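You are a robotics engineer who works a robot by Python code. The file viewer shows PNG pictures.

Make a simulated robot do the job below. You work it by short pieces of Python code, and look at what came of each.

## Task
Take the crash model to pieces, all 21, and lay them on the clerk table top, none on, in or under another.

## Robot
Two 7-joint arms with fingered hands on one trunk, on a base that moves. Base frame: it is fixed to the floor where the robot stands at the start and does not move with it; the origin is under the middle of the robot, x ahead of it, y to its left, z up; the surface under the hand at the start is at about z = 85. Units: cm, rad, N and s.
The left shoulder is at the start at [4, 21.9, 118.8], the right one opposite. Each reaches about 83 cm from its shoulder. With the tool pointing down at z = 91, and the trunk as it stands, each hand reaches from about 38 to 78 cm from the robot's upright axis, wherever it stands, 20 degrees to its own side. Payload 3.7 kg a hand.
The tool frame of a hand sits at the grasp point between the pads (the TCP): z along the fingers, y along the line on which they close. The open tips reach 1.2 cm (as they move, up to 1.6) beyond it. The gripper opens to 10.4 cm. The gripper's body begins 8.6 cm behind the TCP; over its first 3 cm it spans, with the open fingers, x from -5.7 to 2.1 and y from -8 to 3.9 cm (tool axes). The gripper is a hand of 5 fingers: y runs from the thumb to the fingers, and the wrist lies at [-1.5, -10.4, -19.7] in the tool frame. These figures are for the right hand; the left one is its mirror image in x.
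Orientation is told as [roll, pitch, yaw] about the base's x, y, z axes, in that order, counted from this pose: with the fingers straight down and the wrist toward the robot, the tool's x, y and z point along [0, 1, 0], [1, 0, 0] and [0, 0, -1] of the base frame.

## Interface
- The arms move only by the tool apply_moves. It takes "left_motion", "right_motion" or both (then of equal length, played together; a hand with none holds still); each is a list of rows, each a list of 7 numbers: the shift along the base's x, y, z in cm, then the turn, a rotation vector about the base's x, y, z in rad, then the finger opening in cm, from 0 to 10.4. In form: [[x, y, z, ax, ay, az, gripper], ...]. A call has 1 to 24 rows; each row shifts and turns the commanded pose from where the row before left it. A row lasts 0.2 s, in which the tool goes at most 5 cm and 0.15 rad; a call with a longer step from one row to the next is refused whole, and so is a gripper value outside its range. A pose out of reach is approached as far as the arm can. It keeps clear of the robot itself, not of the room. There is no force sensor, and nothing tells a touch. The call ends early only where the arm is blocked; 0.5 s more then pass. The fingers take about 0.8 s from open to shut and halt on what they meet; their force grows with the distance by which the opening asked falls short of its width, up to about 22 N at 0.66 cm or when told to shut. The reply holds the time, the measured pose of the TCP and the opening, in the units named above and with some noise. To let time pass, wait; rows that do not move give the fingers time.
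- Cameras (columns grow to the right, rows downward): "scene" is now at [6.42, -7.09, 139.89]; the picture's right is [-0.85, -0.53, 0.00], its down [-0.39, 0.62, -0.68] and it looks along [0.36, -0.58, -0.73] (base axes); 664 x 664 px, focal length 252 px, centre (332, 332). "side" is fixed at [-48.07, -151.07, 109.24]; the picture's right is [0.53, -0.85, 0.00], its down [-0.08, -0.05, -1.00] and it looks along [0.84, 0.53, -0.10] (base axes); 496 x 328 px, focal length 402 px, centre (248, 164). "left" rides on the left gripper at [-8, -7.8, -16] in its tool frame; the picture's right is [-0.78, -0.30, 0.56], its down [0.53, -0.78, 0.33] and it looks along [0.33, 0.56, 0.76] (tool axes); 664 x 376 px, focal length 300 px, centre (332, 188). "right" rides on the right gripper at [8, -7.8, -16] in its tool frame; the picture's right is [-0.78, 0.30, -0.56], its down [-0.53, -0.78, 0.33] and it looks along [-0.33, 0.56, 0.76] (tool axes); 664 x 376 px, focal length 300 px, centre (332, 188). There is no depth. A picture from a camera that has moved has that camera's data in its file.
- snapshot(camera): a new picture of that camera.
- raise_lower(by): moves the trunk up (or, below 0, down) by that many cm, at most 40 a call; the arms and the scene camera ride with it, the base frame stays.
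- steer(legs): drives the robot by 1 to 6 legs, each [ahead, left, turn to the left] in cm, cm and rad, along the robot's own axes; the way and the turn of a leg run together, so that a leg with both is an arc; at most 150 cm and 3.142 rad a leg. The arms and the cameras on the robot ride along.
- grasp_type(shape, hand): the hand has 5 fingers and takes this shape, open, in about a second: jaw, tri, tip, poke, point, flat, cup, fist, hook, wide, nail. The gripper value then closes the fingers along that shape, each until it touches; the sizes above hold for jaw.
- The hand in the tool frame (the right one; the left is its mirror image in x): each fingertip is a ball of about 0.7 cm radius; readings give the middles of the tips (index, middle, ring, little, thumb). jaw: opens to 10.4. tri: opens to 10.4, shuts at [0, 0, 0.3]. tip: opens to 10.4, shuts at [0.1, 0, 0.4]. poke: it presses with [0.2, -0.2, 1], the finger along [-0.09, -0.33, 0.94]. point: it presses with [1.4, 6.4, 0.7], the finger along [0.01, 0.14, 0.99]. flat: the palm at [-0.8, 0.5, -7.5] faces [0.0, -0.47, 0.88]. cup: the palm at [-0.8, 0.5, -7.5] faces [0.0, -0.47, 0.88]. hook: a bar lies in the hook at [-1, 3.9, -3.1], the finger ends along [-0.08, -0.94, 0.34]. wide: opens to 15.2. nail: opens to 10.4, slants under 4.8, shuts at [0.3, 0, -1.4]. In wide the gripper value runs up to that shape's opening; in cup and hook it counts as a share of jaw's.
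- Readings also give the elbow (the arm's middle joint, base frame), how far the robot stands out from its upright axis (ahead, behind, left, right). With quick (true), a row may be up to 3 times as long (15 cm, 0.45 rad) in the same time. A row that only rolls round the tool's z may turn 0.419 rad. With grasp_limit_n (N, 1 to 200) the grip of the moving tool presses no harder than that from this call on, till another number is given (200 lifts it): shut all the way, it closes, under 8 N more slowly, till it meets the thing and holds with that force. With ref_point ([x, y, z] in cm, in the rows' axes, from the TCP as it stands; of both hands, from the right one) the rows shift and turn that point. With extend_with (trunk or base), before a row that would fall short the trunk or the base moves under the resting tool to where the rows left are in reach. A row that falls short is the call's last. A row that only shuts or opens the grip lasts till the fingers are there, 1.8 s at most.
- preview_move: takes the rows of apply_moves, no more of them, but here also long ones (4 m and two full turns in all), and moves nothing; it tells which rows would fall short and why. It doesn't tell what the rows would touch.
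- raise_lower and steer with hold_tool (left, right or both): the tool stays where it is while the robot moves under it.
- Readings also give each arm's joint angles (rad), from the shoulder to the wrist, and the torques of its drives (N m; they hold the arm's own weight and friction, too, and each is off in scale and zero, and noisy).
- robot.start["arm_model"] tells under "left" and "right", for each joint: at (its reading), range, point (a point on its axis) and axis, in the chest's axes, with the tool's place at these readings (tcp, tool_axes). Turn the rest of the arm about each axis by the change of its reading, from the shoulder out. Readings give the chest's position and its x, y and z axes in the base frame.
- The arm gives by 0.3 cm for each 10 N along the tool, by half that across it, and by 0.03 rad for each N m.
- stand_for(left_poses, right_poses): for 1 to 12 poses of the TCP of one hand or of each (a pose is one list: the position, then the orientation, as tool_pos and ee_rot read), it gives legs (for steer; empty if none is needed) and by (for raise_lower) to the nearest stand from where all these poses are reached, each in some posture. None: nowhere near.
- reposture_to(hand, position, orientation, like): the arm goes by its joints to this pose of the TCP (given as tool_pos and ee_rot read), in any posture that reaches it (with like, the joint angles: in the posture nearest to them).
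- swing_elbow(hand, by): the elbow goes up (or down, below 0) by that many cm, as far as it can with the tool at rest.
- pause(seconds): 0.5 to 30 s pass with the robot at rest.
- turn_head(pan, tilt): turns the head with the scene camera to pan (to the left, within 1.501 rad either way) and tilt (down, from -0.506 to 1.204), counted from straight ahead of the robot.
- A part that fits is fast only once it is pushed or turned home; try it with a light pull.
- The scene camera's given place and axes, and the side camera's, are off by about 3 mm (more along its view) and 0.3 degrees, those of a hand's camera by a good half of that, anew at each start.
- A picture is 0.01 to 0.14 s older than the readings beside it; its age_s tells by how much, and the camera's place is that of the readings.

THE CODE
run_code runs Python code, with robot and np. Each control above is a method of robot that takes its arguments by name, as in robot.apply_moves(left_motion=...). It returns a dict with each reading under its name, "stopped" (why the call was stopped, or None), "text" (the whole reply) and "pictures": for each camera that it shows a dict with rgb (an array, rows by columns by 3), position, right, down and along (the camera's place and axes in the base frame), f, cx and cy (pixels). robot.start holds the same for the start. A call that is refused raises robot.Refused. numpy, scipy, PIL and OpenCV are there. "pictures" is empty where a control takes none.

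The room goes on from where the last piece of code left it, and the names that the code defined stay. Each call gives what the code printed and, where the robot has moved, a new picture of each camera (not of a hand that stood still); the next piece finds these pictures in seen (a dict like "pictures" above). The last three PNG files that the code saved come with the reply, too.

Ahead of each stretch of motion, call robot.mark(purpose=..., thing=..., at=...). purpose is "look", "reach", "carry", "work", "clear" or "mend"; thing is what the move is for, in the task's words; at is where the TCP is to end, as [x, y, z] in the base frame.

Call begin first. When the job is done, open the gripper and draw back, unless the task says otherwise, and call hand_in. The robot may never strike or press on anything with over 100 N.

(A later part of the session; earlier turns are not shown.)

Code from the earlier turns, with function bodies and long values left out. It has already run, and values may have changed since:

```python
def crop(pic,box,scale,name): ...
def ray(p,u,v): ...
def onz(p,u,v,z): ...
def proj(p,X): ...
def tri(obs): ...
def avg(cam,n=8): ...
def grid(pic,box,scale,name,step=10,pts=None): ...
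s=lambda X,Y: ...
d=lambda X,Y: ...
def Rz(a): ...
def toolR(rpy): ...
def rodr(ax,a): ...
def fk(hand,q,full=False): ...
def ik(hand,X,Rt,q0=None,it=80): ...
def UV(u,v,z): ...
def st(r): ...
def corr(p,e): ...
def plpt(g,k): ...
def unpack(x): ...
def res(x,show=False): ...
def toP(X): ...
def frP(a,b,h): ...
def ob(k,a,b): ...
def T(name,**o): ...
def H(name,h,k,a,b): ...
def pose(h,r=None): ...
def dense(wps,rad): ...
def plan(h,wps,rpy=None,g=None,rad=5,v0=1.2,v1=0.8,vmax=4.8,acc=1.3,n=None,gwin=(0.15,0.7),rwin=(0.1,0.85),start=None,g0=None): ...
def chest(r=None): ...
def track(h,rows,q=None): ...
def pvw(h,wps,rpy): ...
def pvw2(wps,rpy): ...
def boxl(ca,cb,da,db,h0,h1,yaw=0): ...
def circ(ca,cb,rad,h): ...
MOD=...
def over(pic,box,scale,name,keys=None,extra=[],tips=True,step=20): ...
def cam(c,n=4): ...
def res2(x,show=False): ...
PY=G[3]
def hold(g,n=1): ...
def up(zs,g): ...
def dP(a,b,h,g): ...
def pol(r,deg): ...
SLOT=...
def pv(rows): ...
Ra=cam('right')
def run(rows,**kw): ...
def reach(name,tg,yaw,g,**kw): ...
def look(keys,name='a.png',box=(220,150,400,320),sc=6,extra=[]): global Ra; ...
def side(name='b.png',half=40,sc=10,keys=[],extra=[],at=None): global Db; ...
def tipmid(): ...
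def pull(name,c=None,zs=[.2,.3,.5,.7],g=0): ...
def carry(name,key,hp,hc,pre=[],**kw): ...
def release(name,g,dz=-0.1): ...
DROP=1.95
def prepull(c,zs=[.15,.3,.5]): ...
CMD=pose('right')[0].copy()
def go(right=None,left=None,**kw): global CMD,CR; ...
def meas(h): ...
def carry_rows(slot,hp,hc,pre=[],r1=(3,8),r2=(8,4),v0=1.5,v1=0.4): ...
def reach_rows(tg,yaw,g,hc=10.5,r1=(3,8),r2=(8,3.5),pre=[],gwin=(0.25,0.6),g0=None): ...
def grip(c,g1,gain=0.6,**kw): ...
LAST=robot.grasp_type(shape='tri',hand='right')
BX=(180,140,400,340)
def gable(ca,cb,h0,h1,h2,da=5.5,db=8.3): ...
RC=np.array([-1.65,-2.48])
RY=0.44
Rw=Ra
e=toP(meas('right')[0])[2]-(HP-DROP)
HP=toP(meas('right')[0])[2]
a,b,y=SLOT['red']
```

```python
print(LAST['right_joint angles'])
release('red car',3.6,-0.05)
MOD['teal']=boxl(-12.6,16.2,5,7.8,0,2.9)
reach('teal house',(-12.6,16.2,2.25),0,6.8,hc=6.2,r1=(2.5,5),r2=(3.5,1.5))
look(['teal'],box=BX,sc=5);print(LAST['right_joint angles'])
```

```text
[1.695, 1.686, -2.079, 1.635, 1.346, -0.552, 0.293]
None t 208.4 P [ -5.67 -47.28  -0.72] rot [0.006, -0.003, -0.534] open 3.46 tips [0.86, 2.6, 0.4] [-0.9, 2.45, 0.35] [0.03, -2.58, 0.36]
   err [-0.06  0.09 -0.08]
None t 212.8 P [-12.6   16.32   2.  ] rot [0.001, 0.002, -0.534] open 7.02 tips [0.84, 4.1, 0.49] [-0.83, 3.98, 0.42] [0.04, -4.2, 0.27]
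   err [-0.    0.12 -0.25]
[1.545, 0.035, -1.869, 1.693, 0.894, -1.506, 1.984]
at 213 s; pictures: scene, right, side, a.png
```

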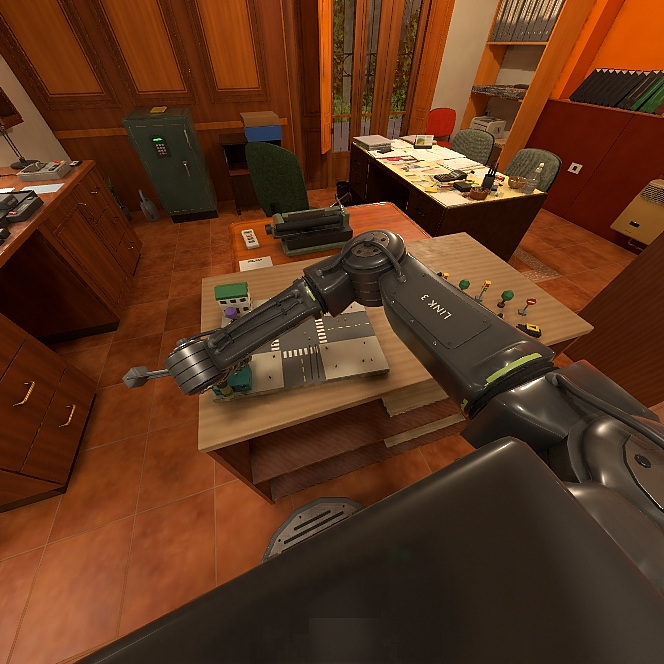

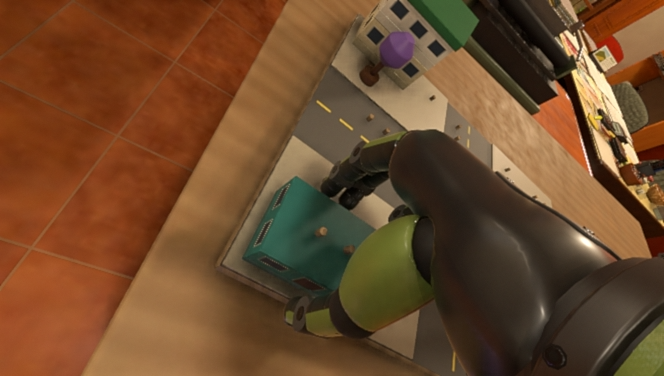

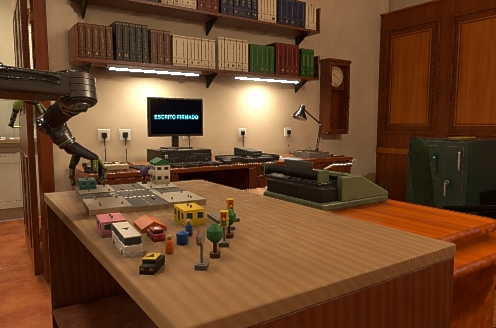

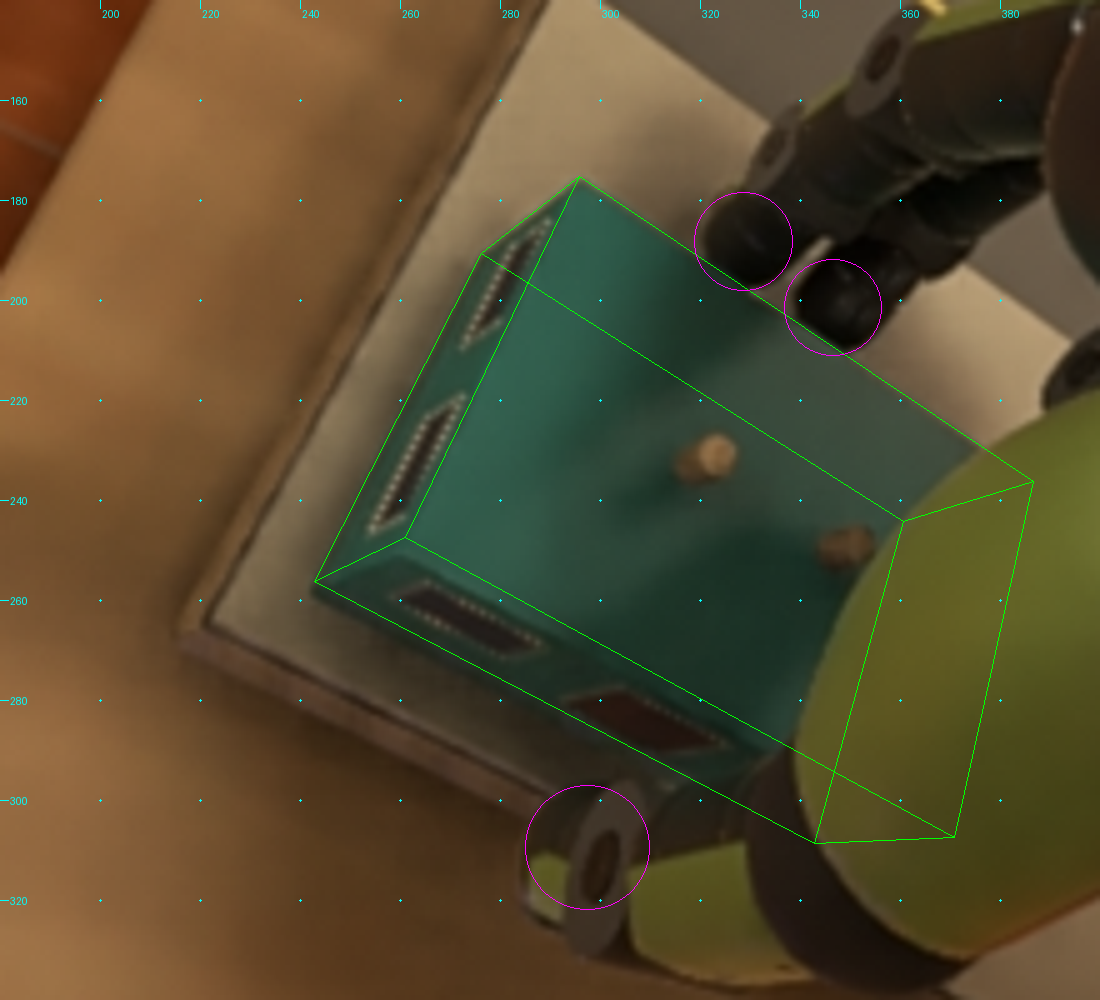

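```python
Rteal=Ra
grip((-12.66,16.2,1.8),6.2,grasp_limit_n=18)
HP=toP(meas('right')[0])[2]
assert 4<LAST['right_opening']<5.2
SLOT['teal']=(-13,-27.8,0)
carry('teal house','teal',HP-DROP+0.05,5.0,pre=up([.15,.3,.5],0),v0=0.7,r1=(1.2,3),r2=(2.5,2.5))
a,b,y=SLOT['teal']
look([],extra=boxl(a,b,5,7.8,-DROP,-DROP),box=BX,sc=5)
print(LAST['right_joint angles'])
MOD['whiteL']=boxl(12.6,16.2,5,7.8,0,3.45);MOD['whiteU']=boxl(12.6,16.2,5,7.8,3.45,6.9);MOD['groof']=gable(12.6,16.2,6.9,7.8,9.3)
Db=cam('side');over(Db,(135,150,180,190),22,'b.png',['whiteL','whiteU','groof','plate'],tips=False)
over(Rteal,(340,0,500,110),7,'c.png',['whiteL','whiteU','groof','treeP'],tips=False)
```

```text
corr [ 0.03 -0.14  0.16] [ 0.02 -0.08  0.04]
None t 214.3 P [-12.5   16.3    1.94] rot [0.001, 0.002, -0.534] open 4.63 tips [0.9, 2.91, 0.45] [-0.8, 2.94, 0.46] [0.01, -3.28, 0.3]
   err [ 0.1   0.06 -0.24]
mid [-12.68  16.33   1.56]
None t 218.4 P [-13.13 -27.56   0.08] rot [0.001, 0.002, -0.534] open 4.31 tips [0.92, 2.8, 0.39] [-0.87, 2.74, 0.33] [0.01, -3.28, 0.3]
   err [-0.13  0.24  0.04]
[1.607, 1.587, -2.108, 2.302, 0.55, -0.927, 1.316]
at 218 s; pictures: scene, right, side, a.png, b.png, c.png
```

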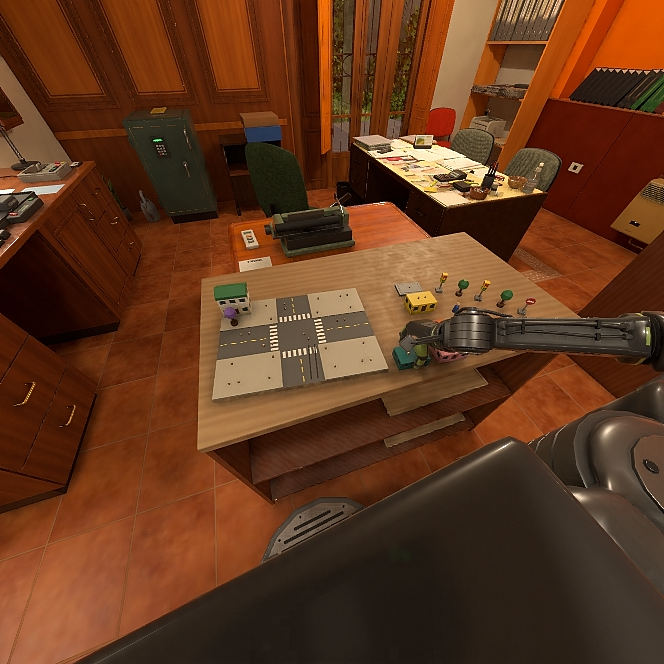

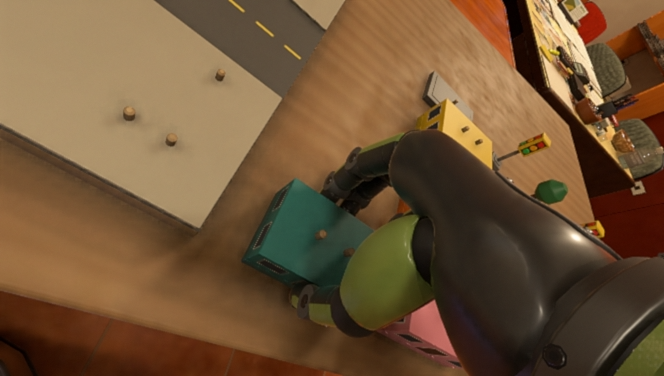

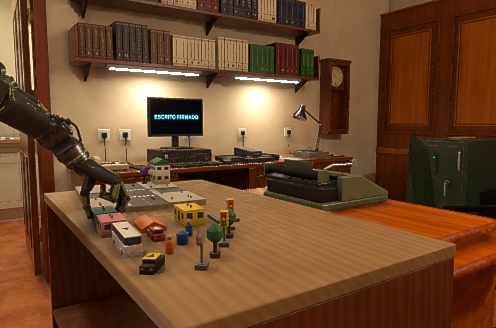

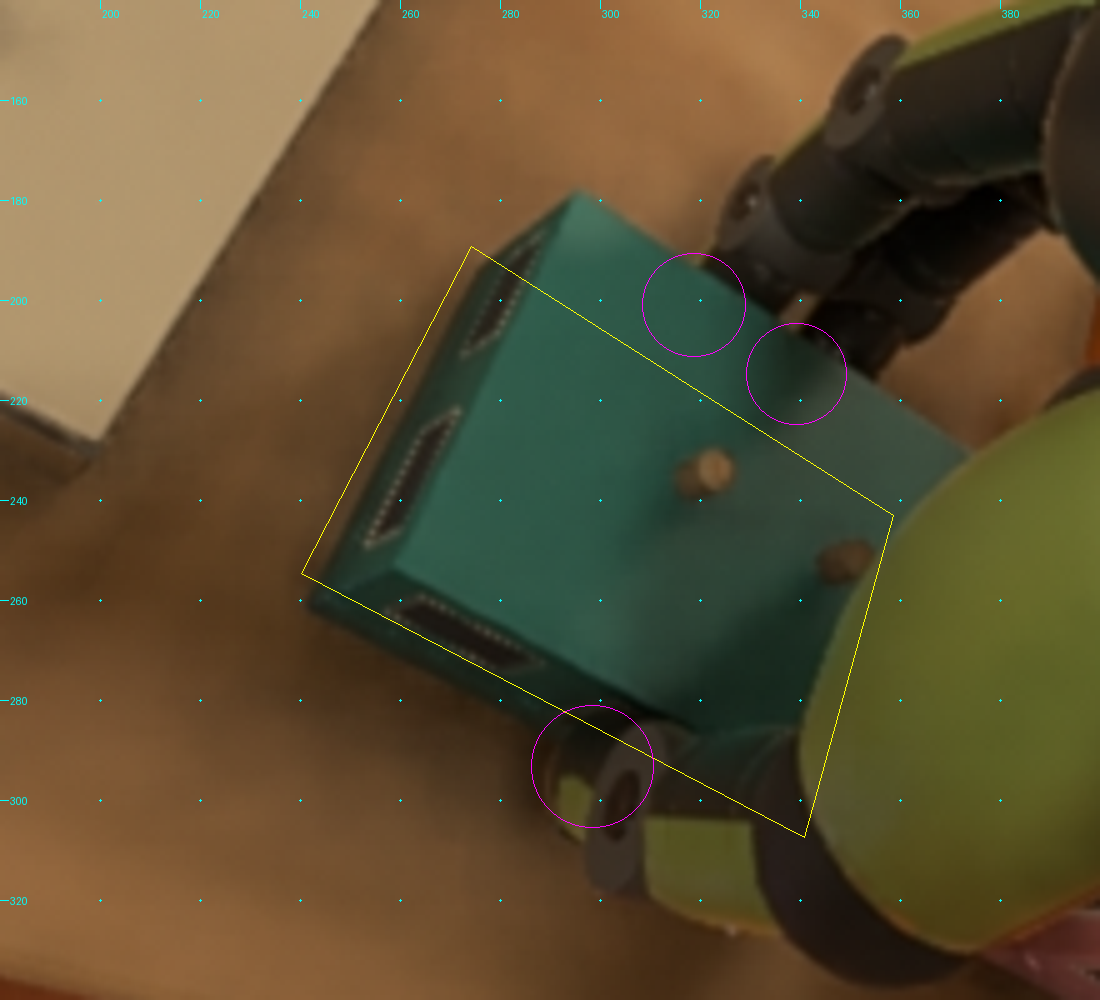

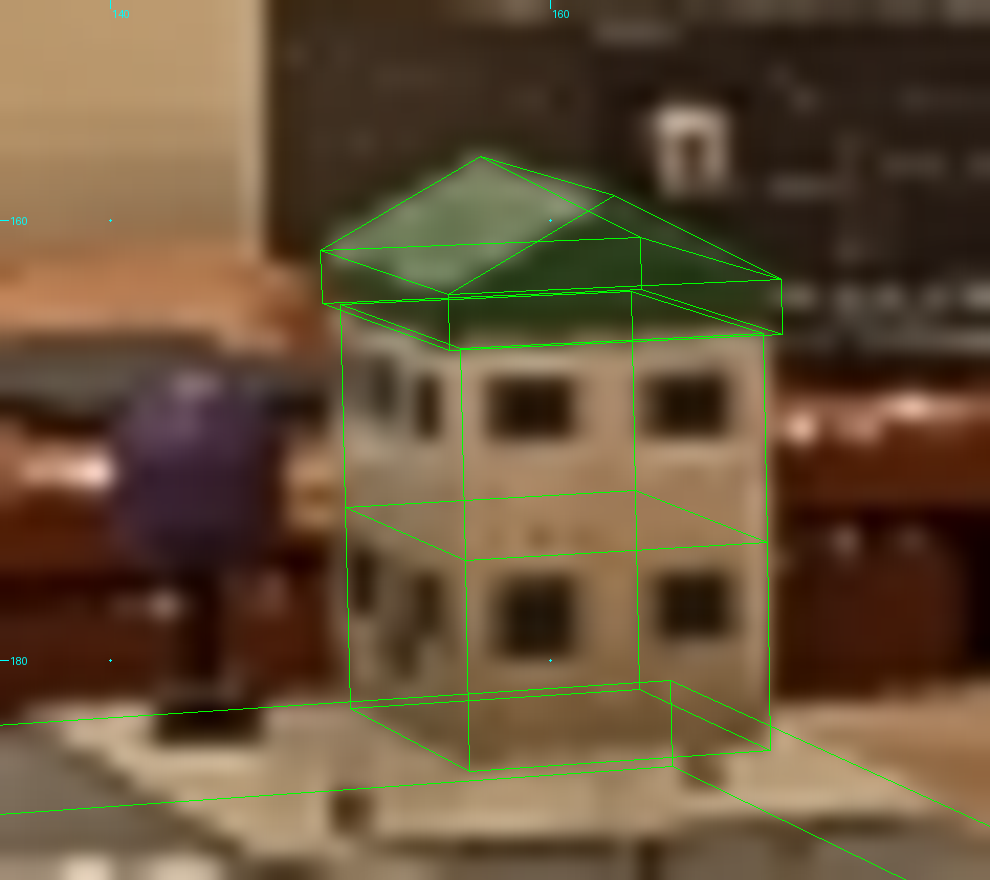

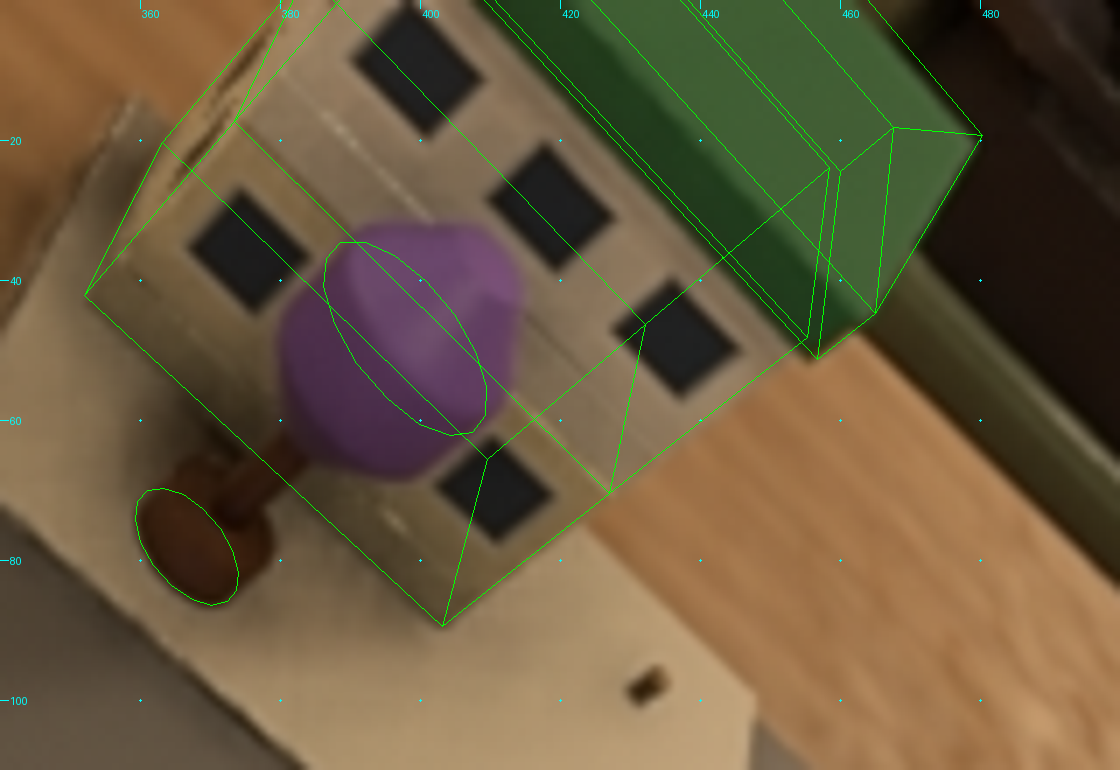

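```python
release('teal house',6.5,-0.05)
rows=reach_rows((12.6,16.2,7.62),0,7.2,hc=11.6,r1=(7,14),r2=(3,1.2));print(len(rows),pv(rows))
for h_ in (6.2,4.5,2.4):
    print(h_,pv(reach_rows((12.6,16.2,h_),0,7.2,hc=9,r1=(6,14),r2=(3,1.2))))
c_,M_=chest()
for h_ in (11.6,7.6,2.4):
    q,e,pts=ik('right',M_.T@(frP(12.6,16.2,h_)-c_),M_.T@toolR([0,0,PY]),[1.5,0.0,-1.8,1.0,0.9,-1.5,1.9],it=200);print(h_,q,e)
```

```text
None t 219.8 P [-13.13 -27.54   0.05] rot [0.001, 0.002, -0.534] open 6.42 tips [0.89, 4.07, 0.46] [-0.89, 4.01, 0.44] [-0.06, -4.08, 0.31]
   err [-0.09  0.19  0.05]
16 every row is in reach
6.2 every row is in reach
4.5 every row is in reach
2.4 every row is in reach
11.6 [ 1.57 -0.23 -1.64  0.36  1.14 -1.11  0.91] 0.010713416048019514
7.6 [ 1.5  -0.25 -1.66  0.31  1.12 -1.04  0.92] 0.014002978249505868
2.4 [ 1.4  -0.33 -1.68  0.13  1.12 -0.92  0.87] 0.2884188948121146
at 220 s; pictures: scene, right, side
```

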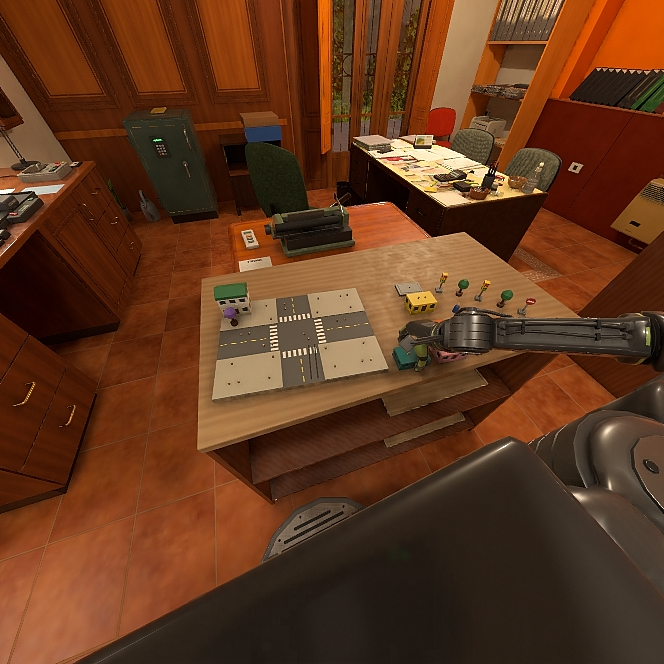

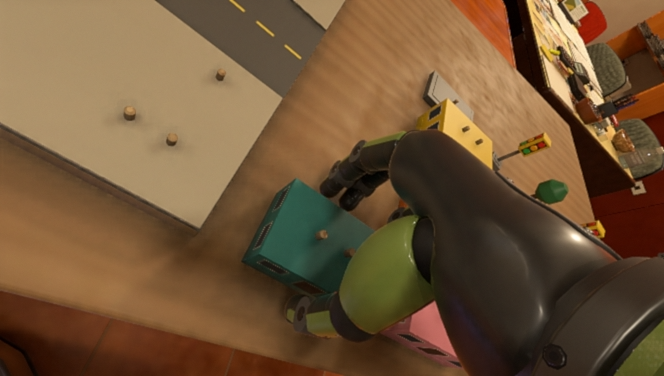

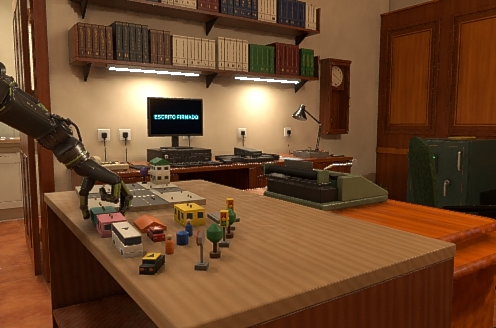

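```python
robot.mark(purpose='clear',thing='teal house',at=list(CMD+[0,0,7]))
run(up([1.2,2.2,2.4,1.4],6.5))
robot.mark(purpose='reach',thing='green roof',at=list(frP(12.6,16.2,7.62)))
LAST=robot.steer(legs=[[0,0,0.2]]);print(LAST['stopped'],LAST['robot x, y, heading'],LAST['time_s'])
CMD,CR=meas('right');print(toP(CMD))
P0=toP(CMD)
rows=plan('right',[frP(0,-2,11.6),frP(12.6,16.2,11.6),frP(12.6,16.2,7.65)],[0,0,PY],7.2,rad=[8,(3,1.2)],v0=1.2,v1=0.3,acc=1.2,rwin=(0,0.7),gwin=(0.1,0.5),start=(CMD.copy(),CR))
run(rows);print(LAST['right_joint angles'])
look(['groof','treeP'],box=BX,sc=5);side(keys=['groof'])
```

```text
None t 221.2 P [-13.04 -27.67   7.39] rot [0.001, 0.002, -0.534] open 6.42 tips [0.89, 4.07, 0.46] [-0.89, 4.01, 0.44] [-0.06, -4.08, 0.31]
   err [ 0.03 -0.    0.17]
None [-7.13, -24.6, -0.139] 222.5
[ -8.09 -18.75   7.3 ]
None t 226.1 P [12.56 16.38  7.81] rot [0.0, 0.002, -0.533] open 7.01 tips [0.88, 4.27, 0.38] [-0.94, 4.25, 0.39] [-0.03, -4.37, 0.28]
   err [-0.04  0.18  0.16]
[1.58, 0.229, -1.751, 0.946, 1.065, -1.182, 1.276]
at 226 s; pictures: scene, right, left, side, a.png, b.png
```

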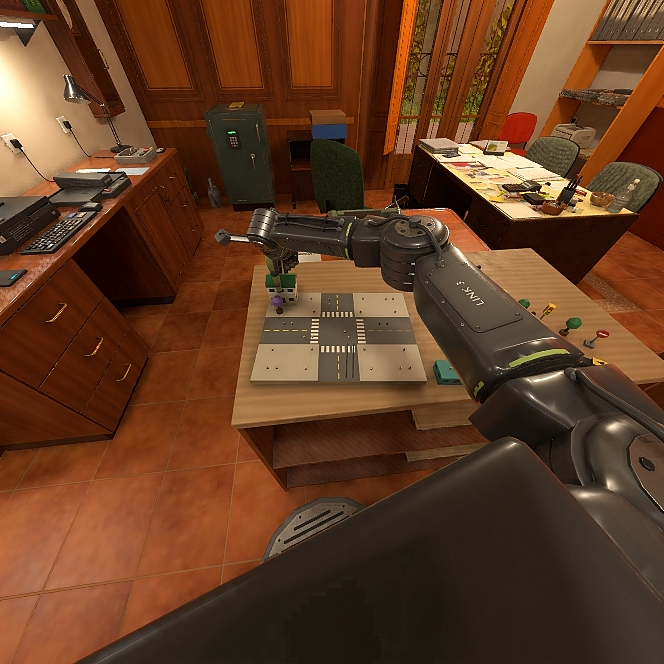

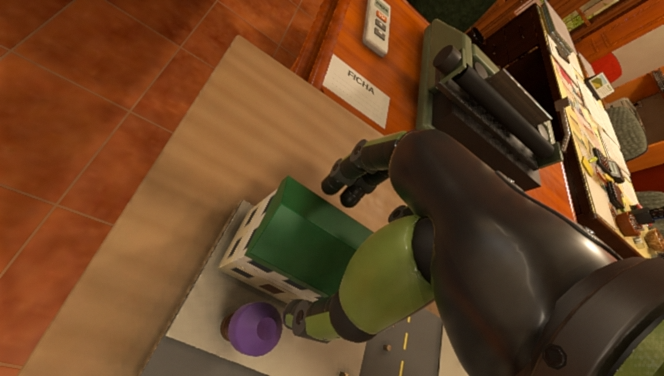

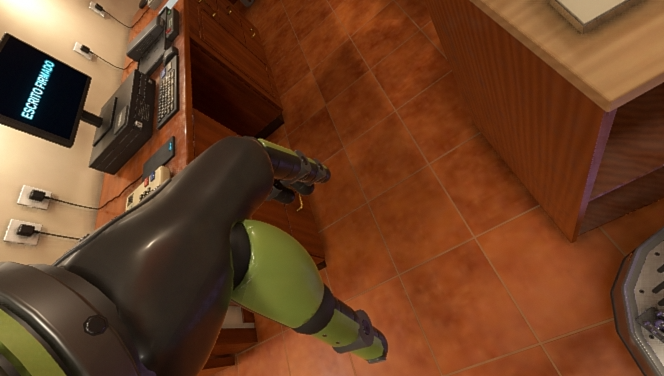

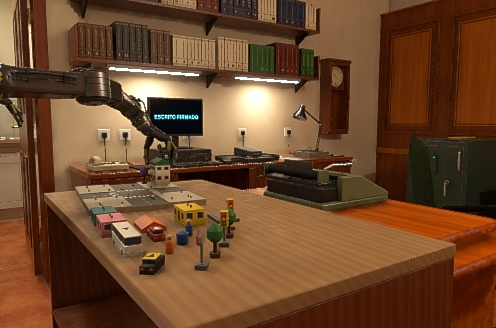

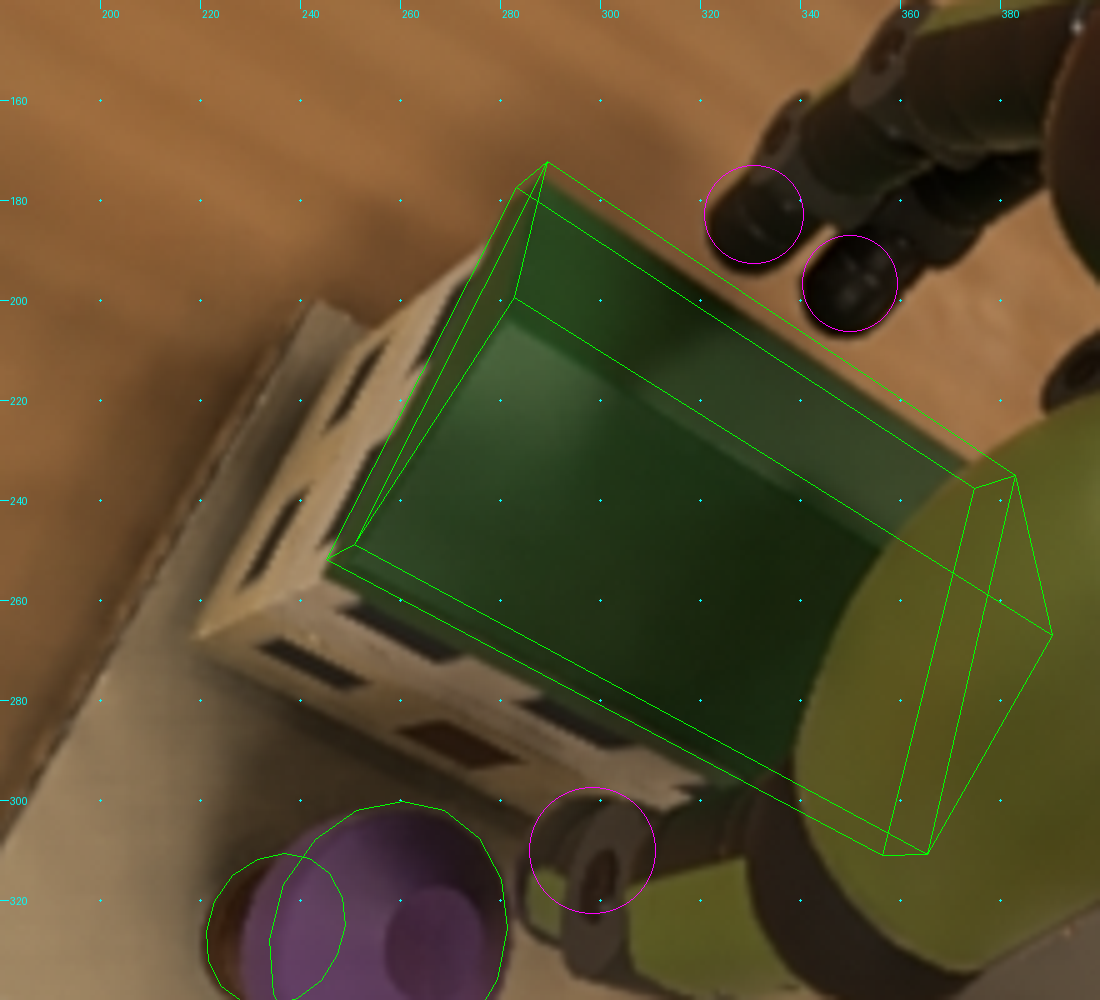

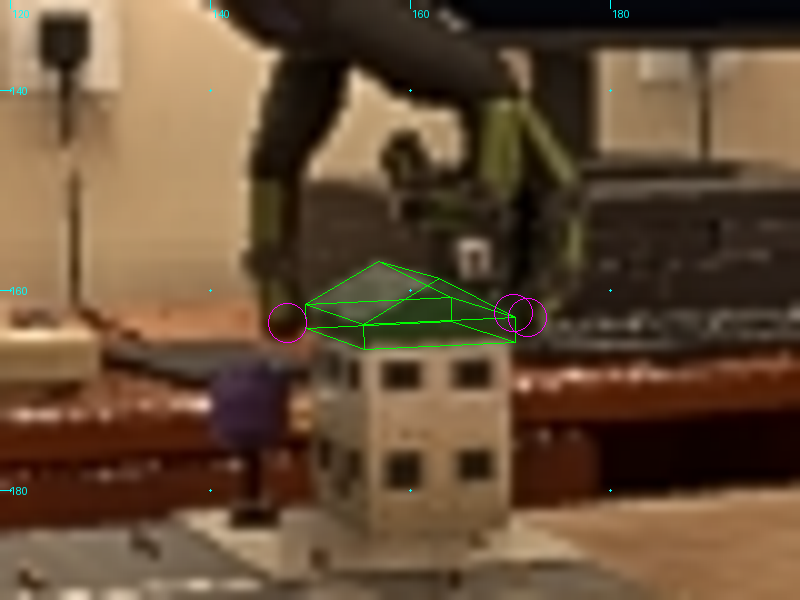

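```python
grip((12.47,16.2,7.22),6.6,grasp_limit_n=16)
HP=toP(meas('right')[0])[2]
assert 4.4<LAST['right_opening']<5.6
go(pull('green roof',None,[.2,.3,.5,.7]))
look(['whiteU','treeP'],box=(180,140,400,376),sc=4.5);side(keys=['whiteU'])
```

```text
corr [-0.03 -0.14 -0.26] [-0.05 -0.06 -0.18]
None t 227.4 P [12.42 16.08  7.59] rot [0.0, 0.002, -0.533] open 5.09 tips [0.9, 3.31, 0.42] [-0.94, 3.31, 0.37] [0.01, -3.35, 0.24]
   err [-0.11 -0.11  0.07]
mid [12.4  16.08  7.27]
None t 228.7 P [12.41 16.16  9.27] rot [0.0, 0.003, -0.533] open 4.95 tips [0.9, 3.31, 0.42] [-0.8, 3.27, 0.4] [0.05, -3.3, 0.26]
   err [-0.09 -0.    0.03]
at 229 s; pictures: scene, right, side, a.png, b.png
```

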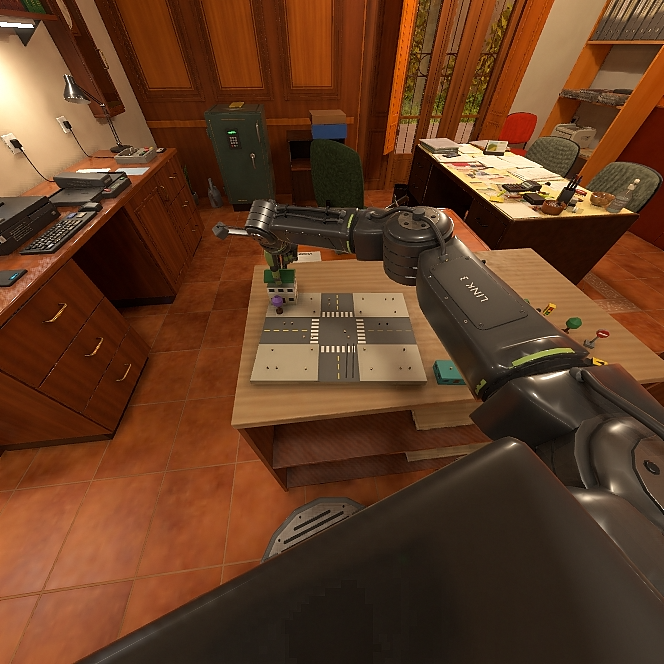

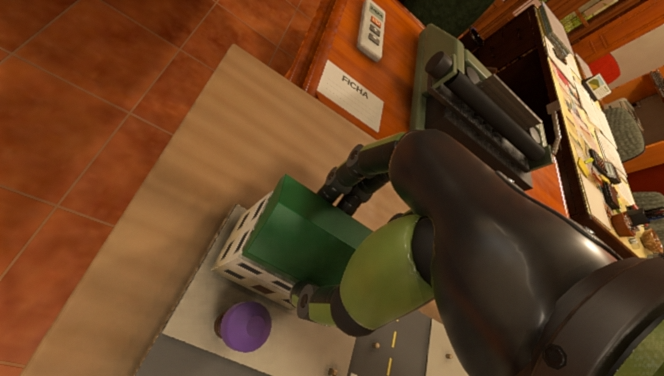

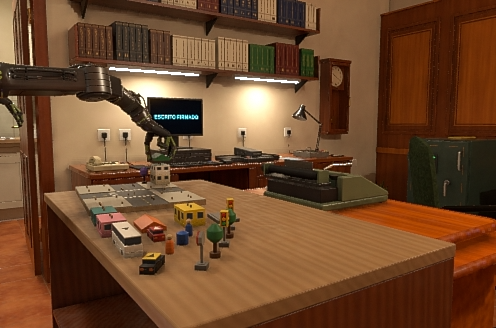

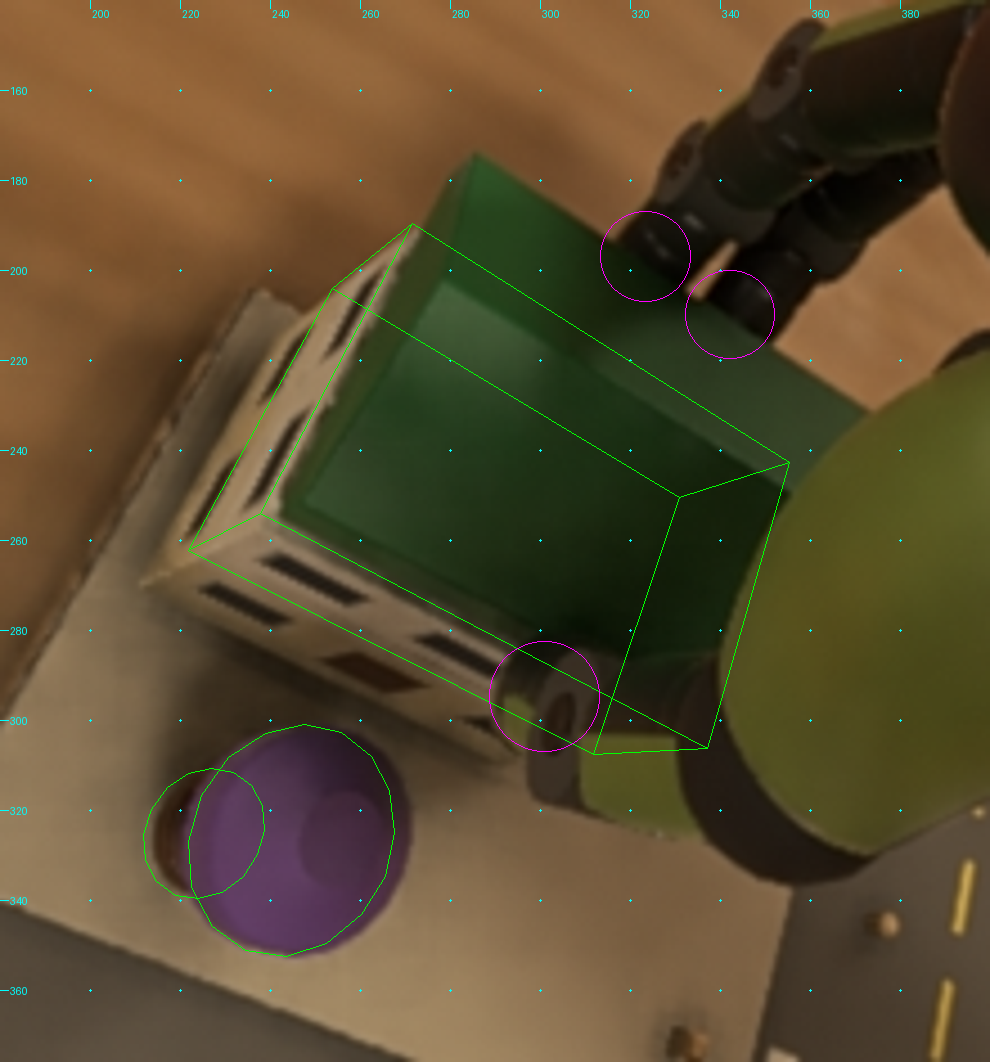

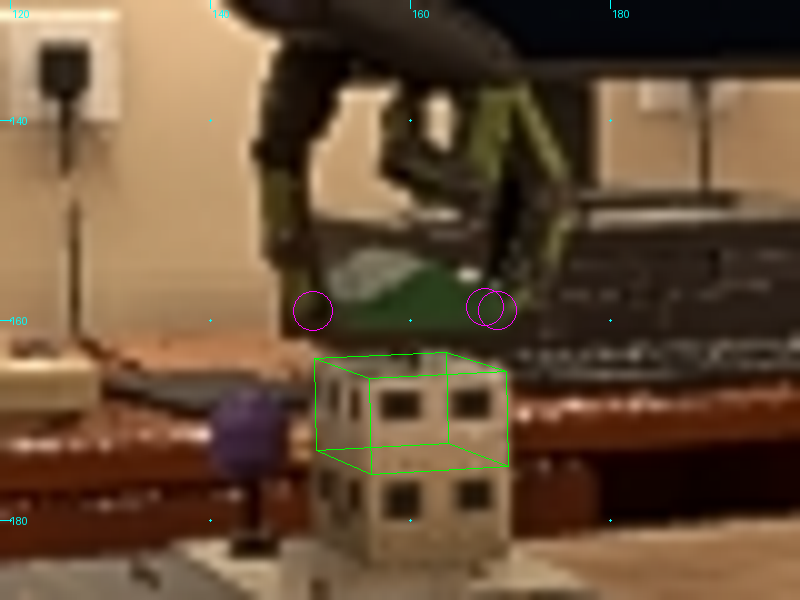

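```python
def via(name,wps,rad,purpose,g=None,yaw=0,v0=1.2,v1=0.3,pre=[],**kw):
    p=CMD.copy()
    for w in pre: p=p+w[:3]
    rows=pre+plan('right',[frP(*w) for w in wps],[0,0,PY+yaw],g,rad=rad,v0=v0,v1=v1,acc=1.15,start=(p,CR),**kw)
    robot.mark(purpose=purpose,thing=name,at=list(frP(*wps[-1])))
    return run(rows)
via('green roof',[(12.4,5,9.6),(13,-27.8,3.8),(13,-27.8,-0.7)],[4,(3,2.5)],'carry')
look([],'c.png',extra=boxl(13,-27.8,5.5,8.3,-DROP,-DROP),box=BX,sc=5)
assert LAST['right_opening']>4.3
release('green roof',6.9,0)
via('upper storey',[(13,-27.8,5),(12.6,7,9.8),(12.65,15.7,9.8),(12.65,15.7,6.62)],[(3,4),4,(2.5,1.2)],'reach',g=6.6,gwin=(0.3,0.6))
look(['whiteU','treeP'],box=(180,140,400,376),sc=4.5);side(keys=['whiteU'])
```

```text
None t 232.7 P [ 13.01 -27.84  -0.55] rot [0.002, 0.003, -0.533] open 4.89 tips [0.9, 3.31, 0.42] [-0.81, 3.26, 0.38] [0.23, -3.18, 0.39]
   err [ 0.01 -0.04  0.15]
None t 234.0 P [ 12.99 -27.84  -0.57] rot [0.002, 0.002, -0.533] open 6.97 tips [0.9, 4.19, 0.39] [-0.86, 4.2, 0.37] [-0.04, -4.28, 0.36]
   err [-0.02 -0.02  0.08]
None t 237.9 P [12.72 15.79  6.37] rot [0.0, -0.005, -0.534] open 6.64 tips [0.89, 4.01, 0.39] [-0.88, 4.18, 0.43] [-0.02, -4.14, 0.35]
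   err [ 0.07  0.09 -0.25]
at 238 s; pictures: scene, right, side, c.png, a.png, b.png
```

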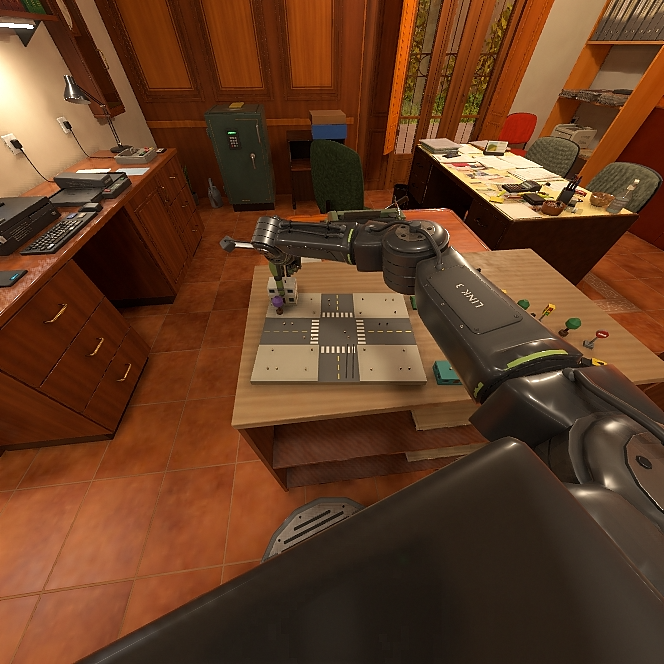

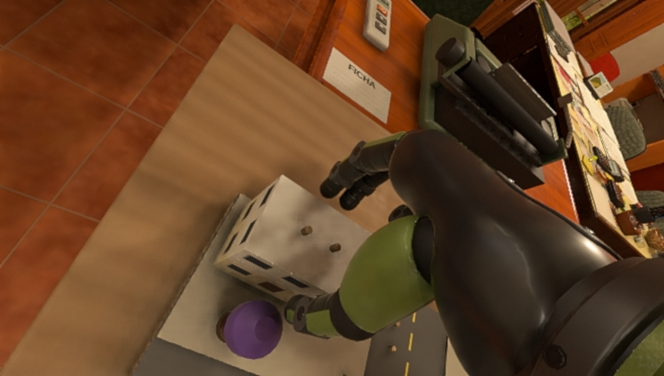

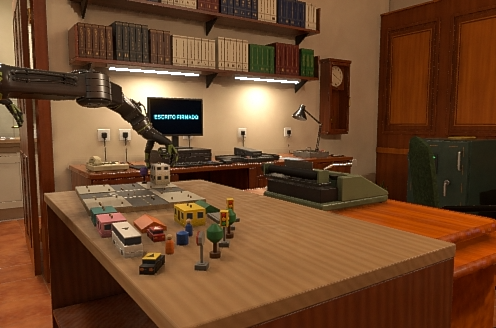

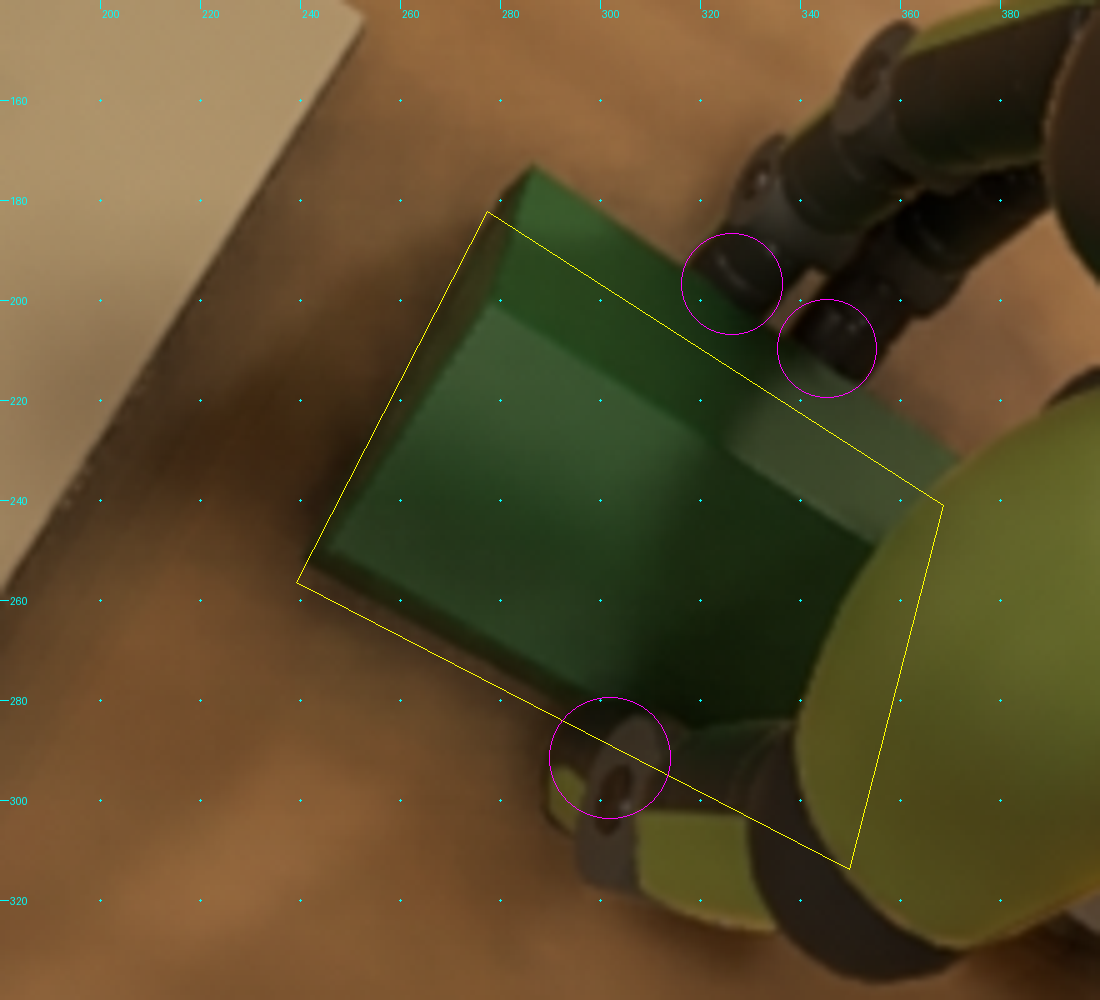

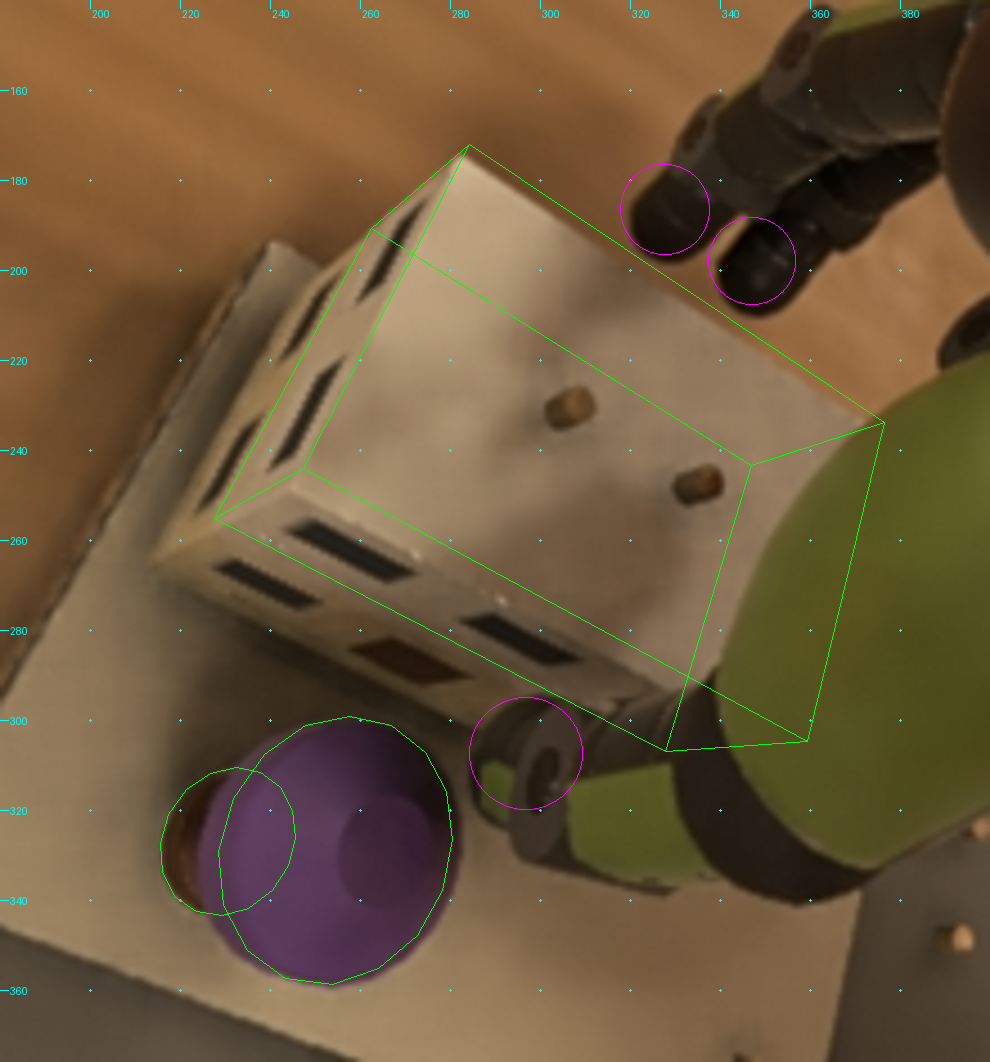

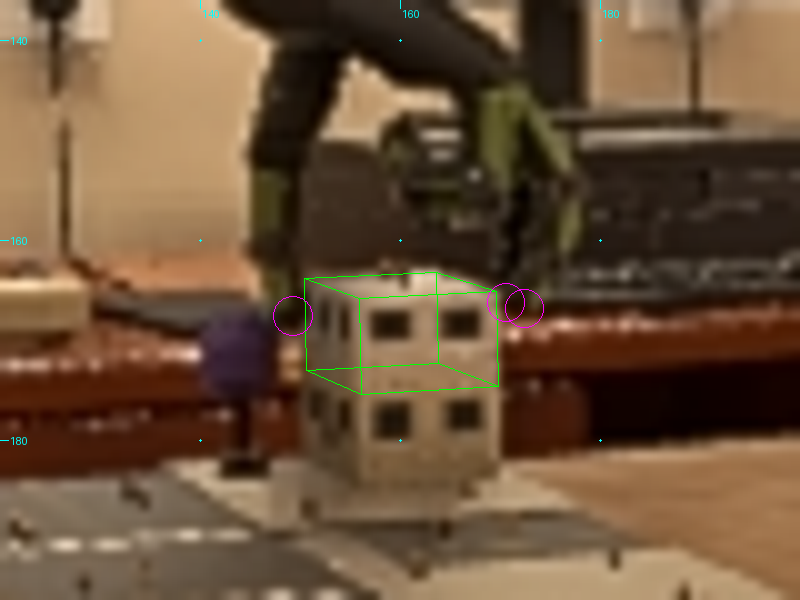

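```python
grip((12.48,15.8,6.1),5.8,grasp_limit_n=18)
HP=toP(meas('right')[0])[2]
assert 4<LAST['right_opening']<5.2
go(pull('upper storey',None,[.2,.3,.5,.8]))
look(['whiteL','treeP'],box=(180,140,400,376),sc=4.5);side(keys=['whiteL'])
```

```text
corr [-0.22  0.02  0.11] [-0.19  0.06 -0.01]
None t 239.8 P [12.49 15.74  6.46] rot [-0.002, -0.005, -0.534] open 4.45 tips [0.86, 3.01, 0.42] [-0.85, 3.11, 0.41] [-0.01, -3.09, 0.31]
   err [ 0.01 -0.05 -0.07]
mid [12.48 15.74  6.1 ]
None t 241.1 P [12.4  15.83  8.28] rot [-0.002, -0.004, -0.534] open 4.45 tips [0.86, 3.01, 0.42] [-0.9, 2.94, 0.39] [-0.01, -3.09, 0.31]
   err [-0.09  0.05 -0.03]
at 241 s; pictures: scene, right, side, a.png, b.png
```

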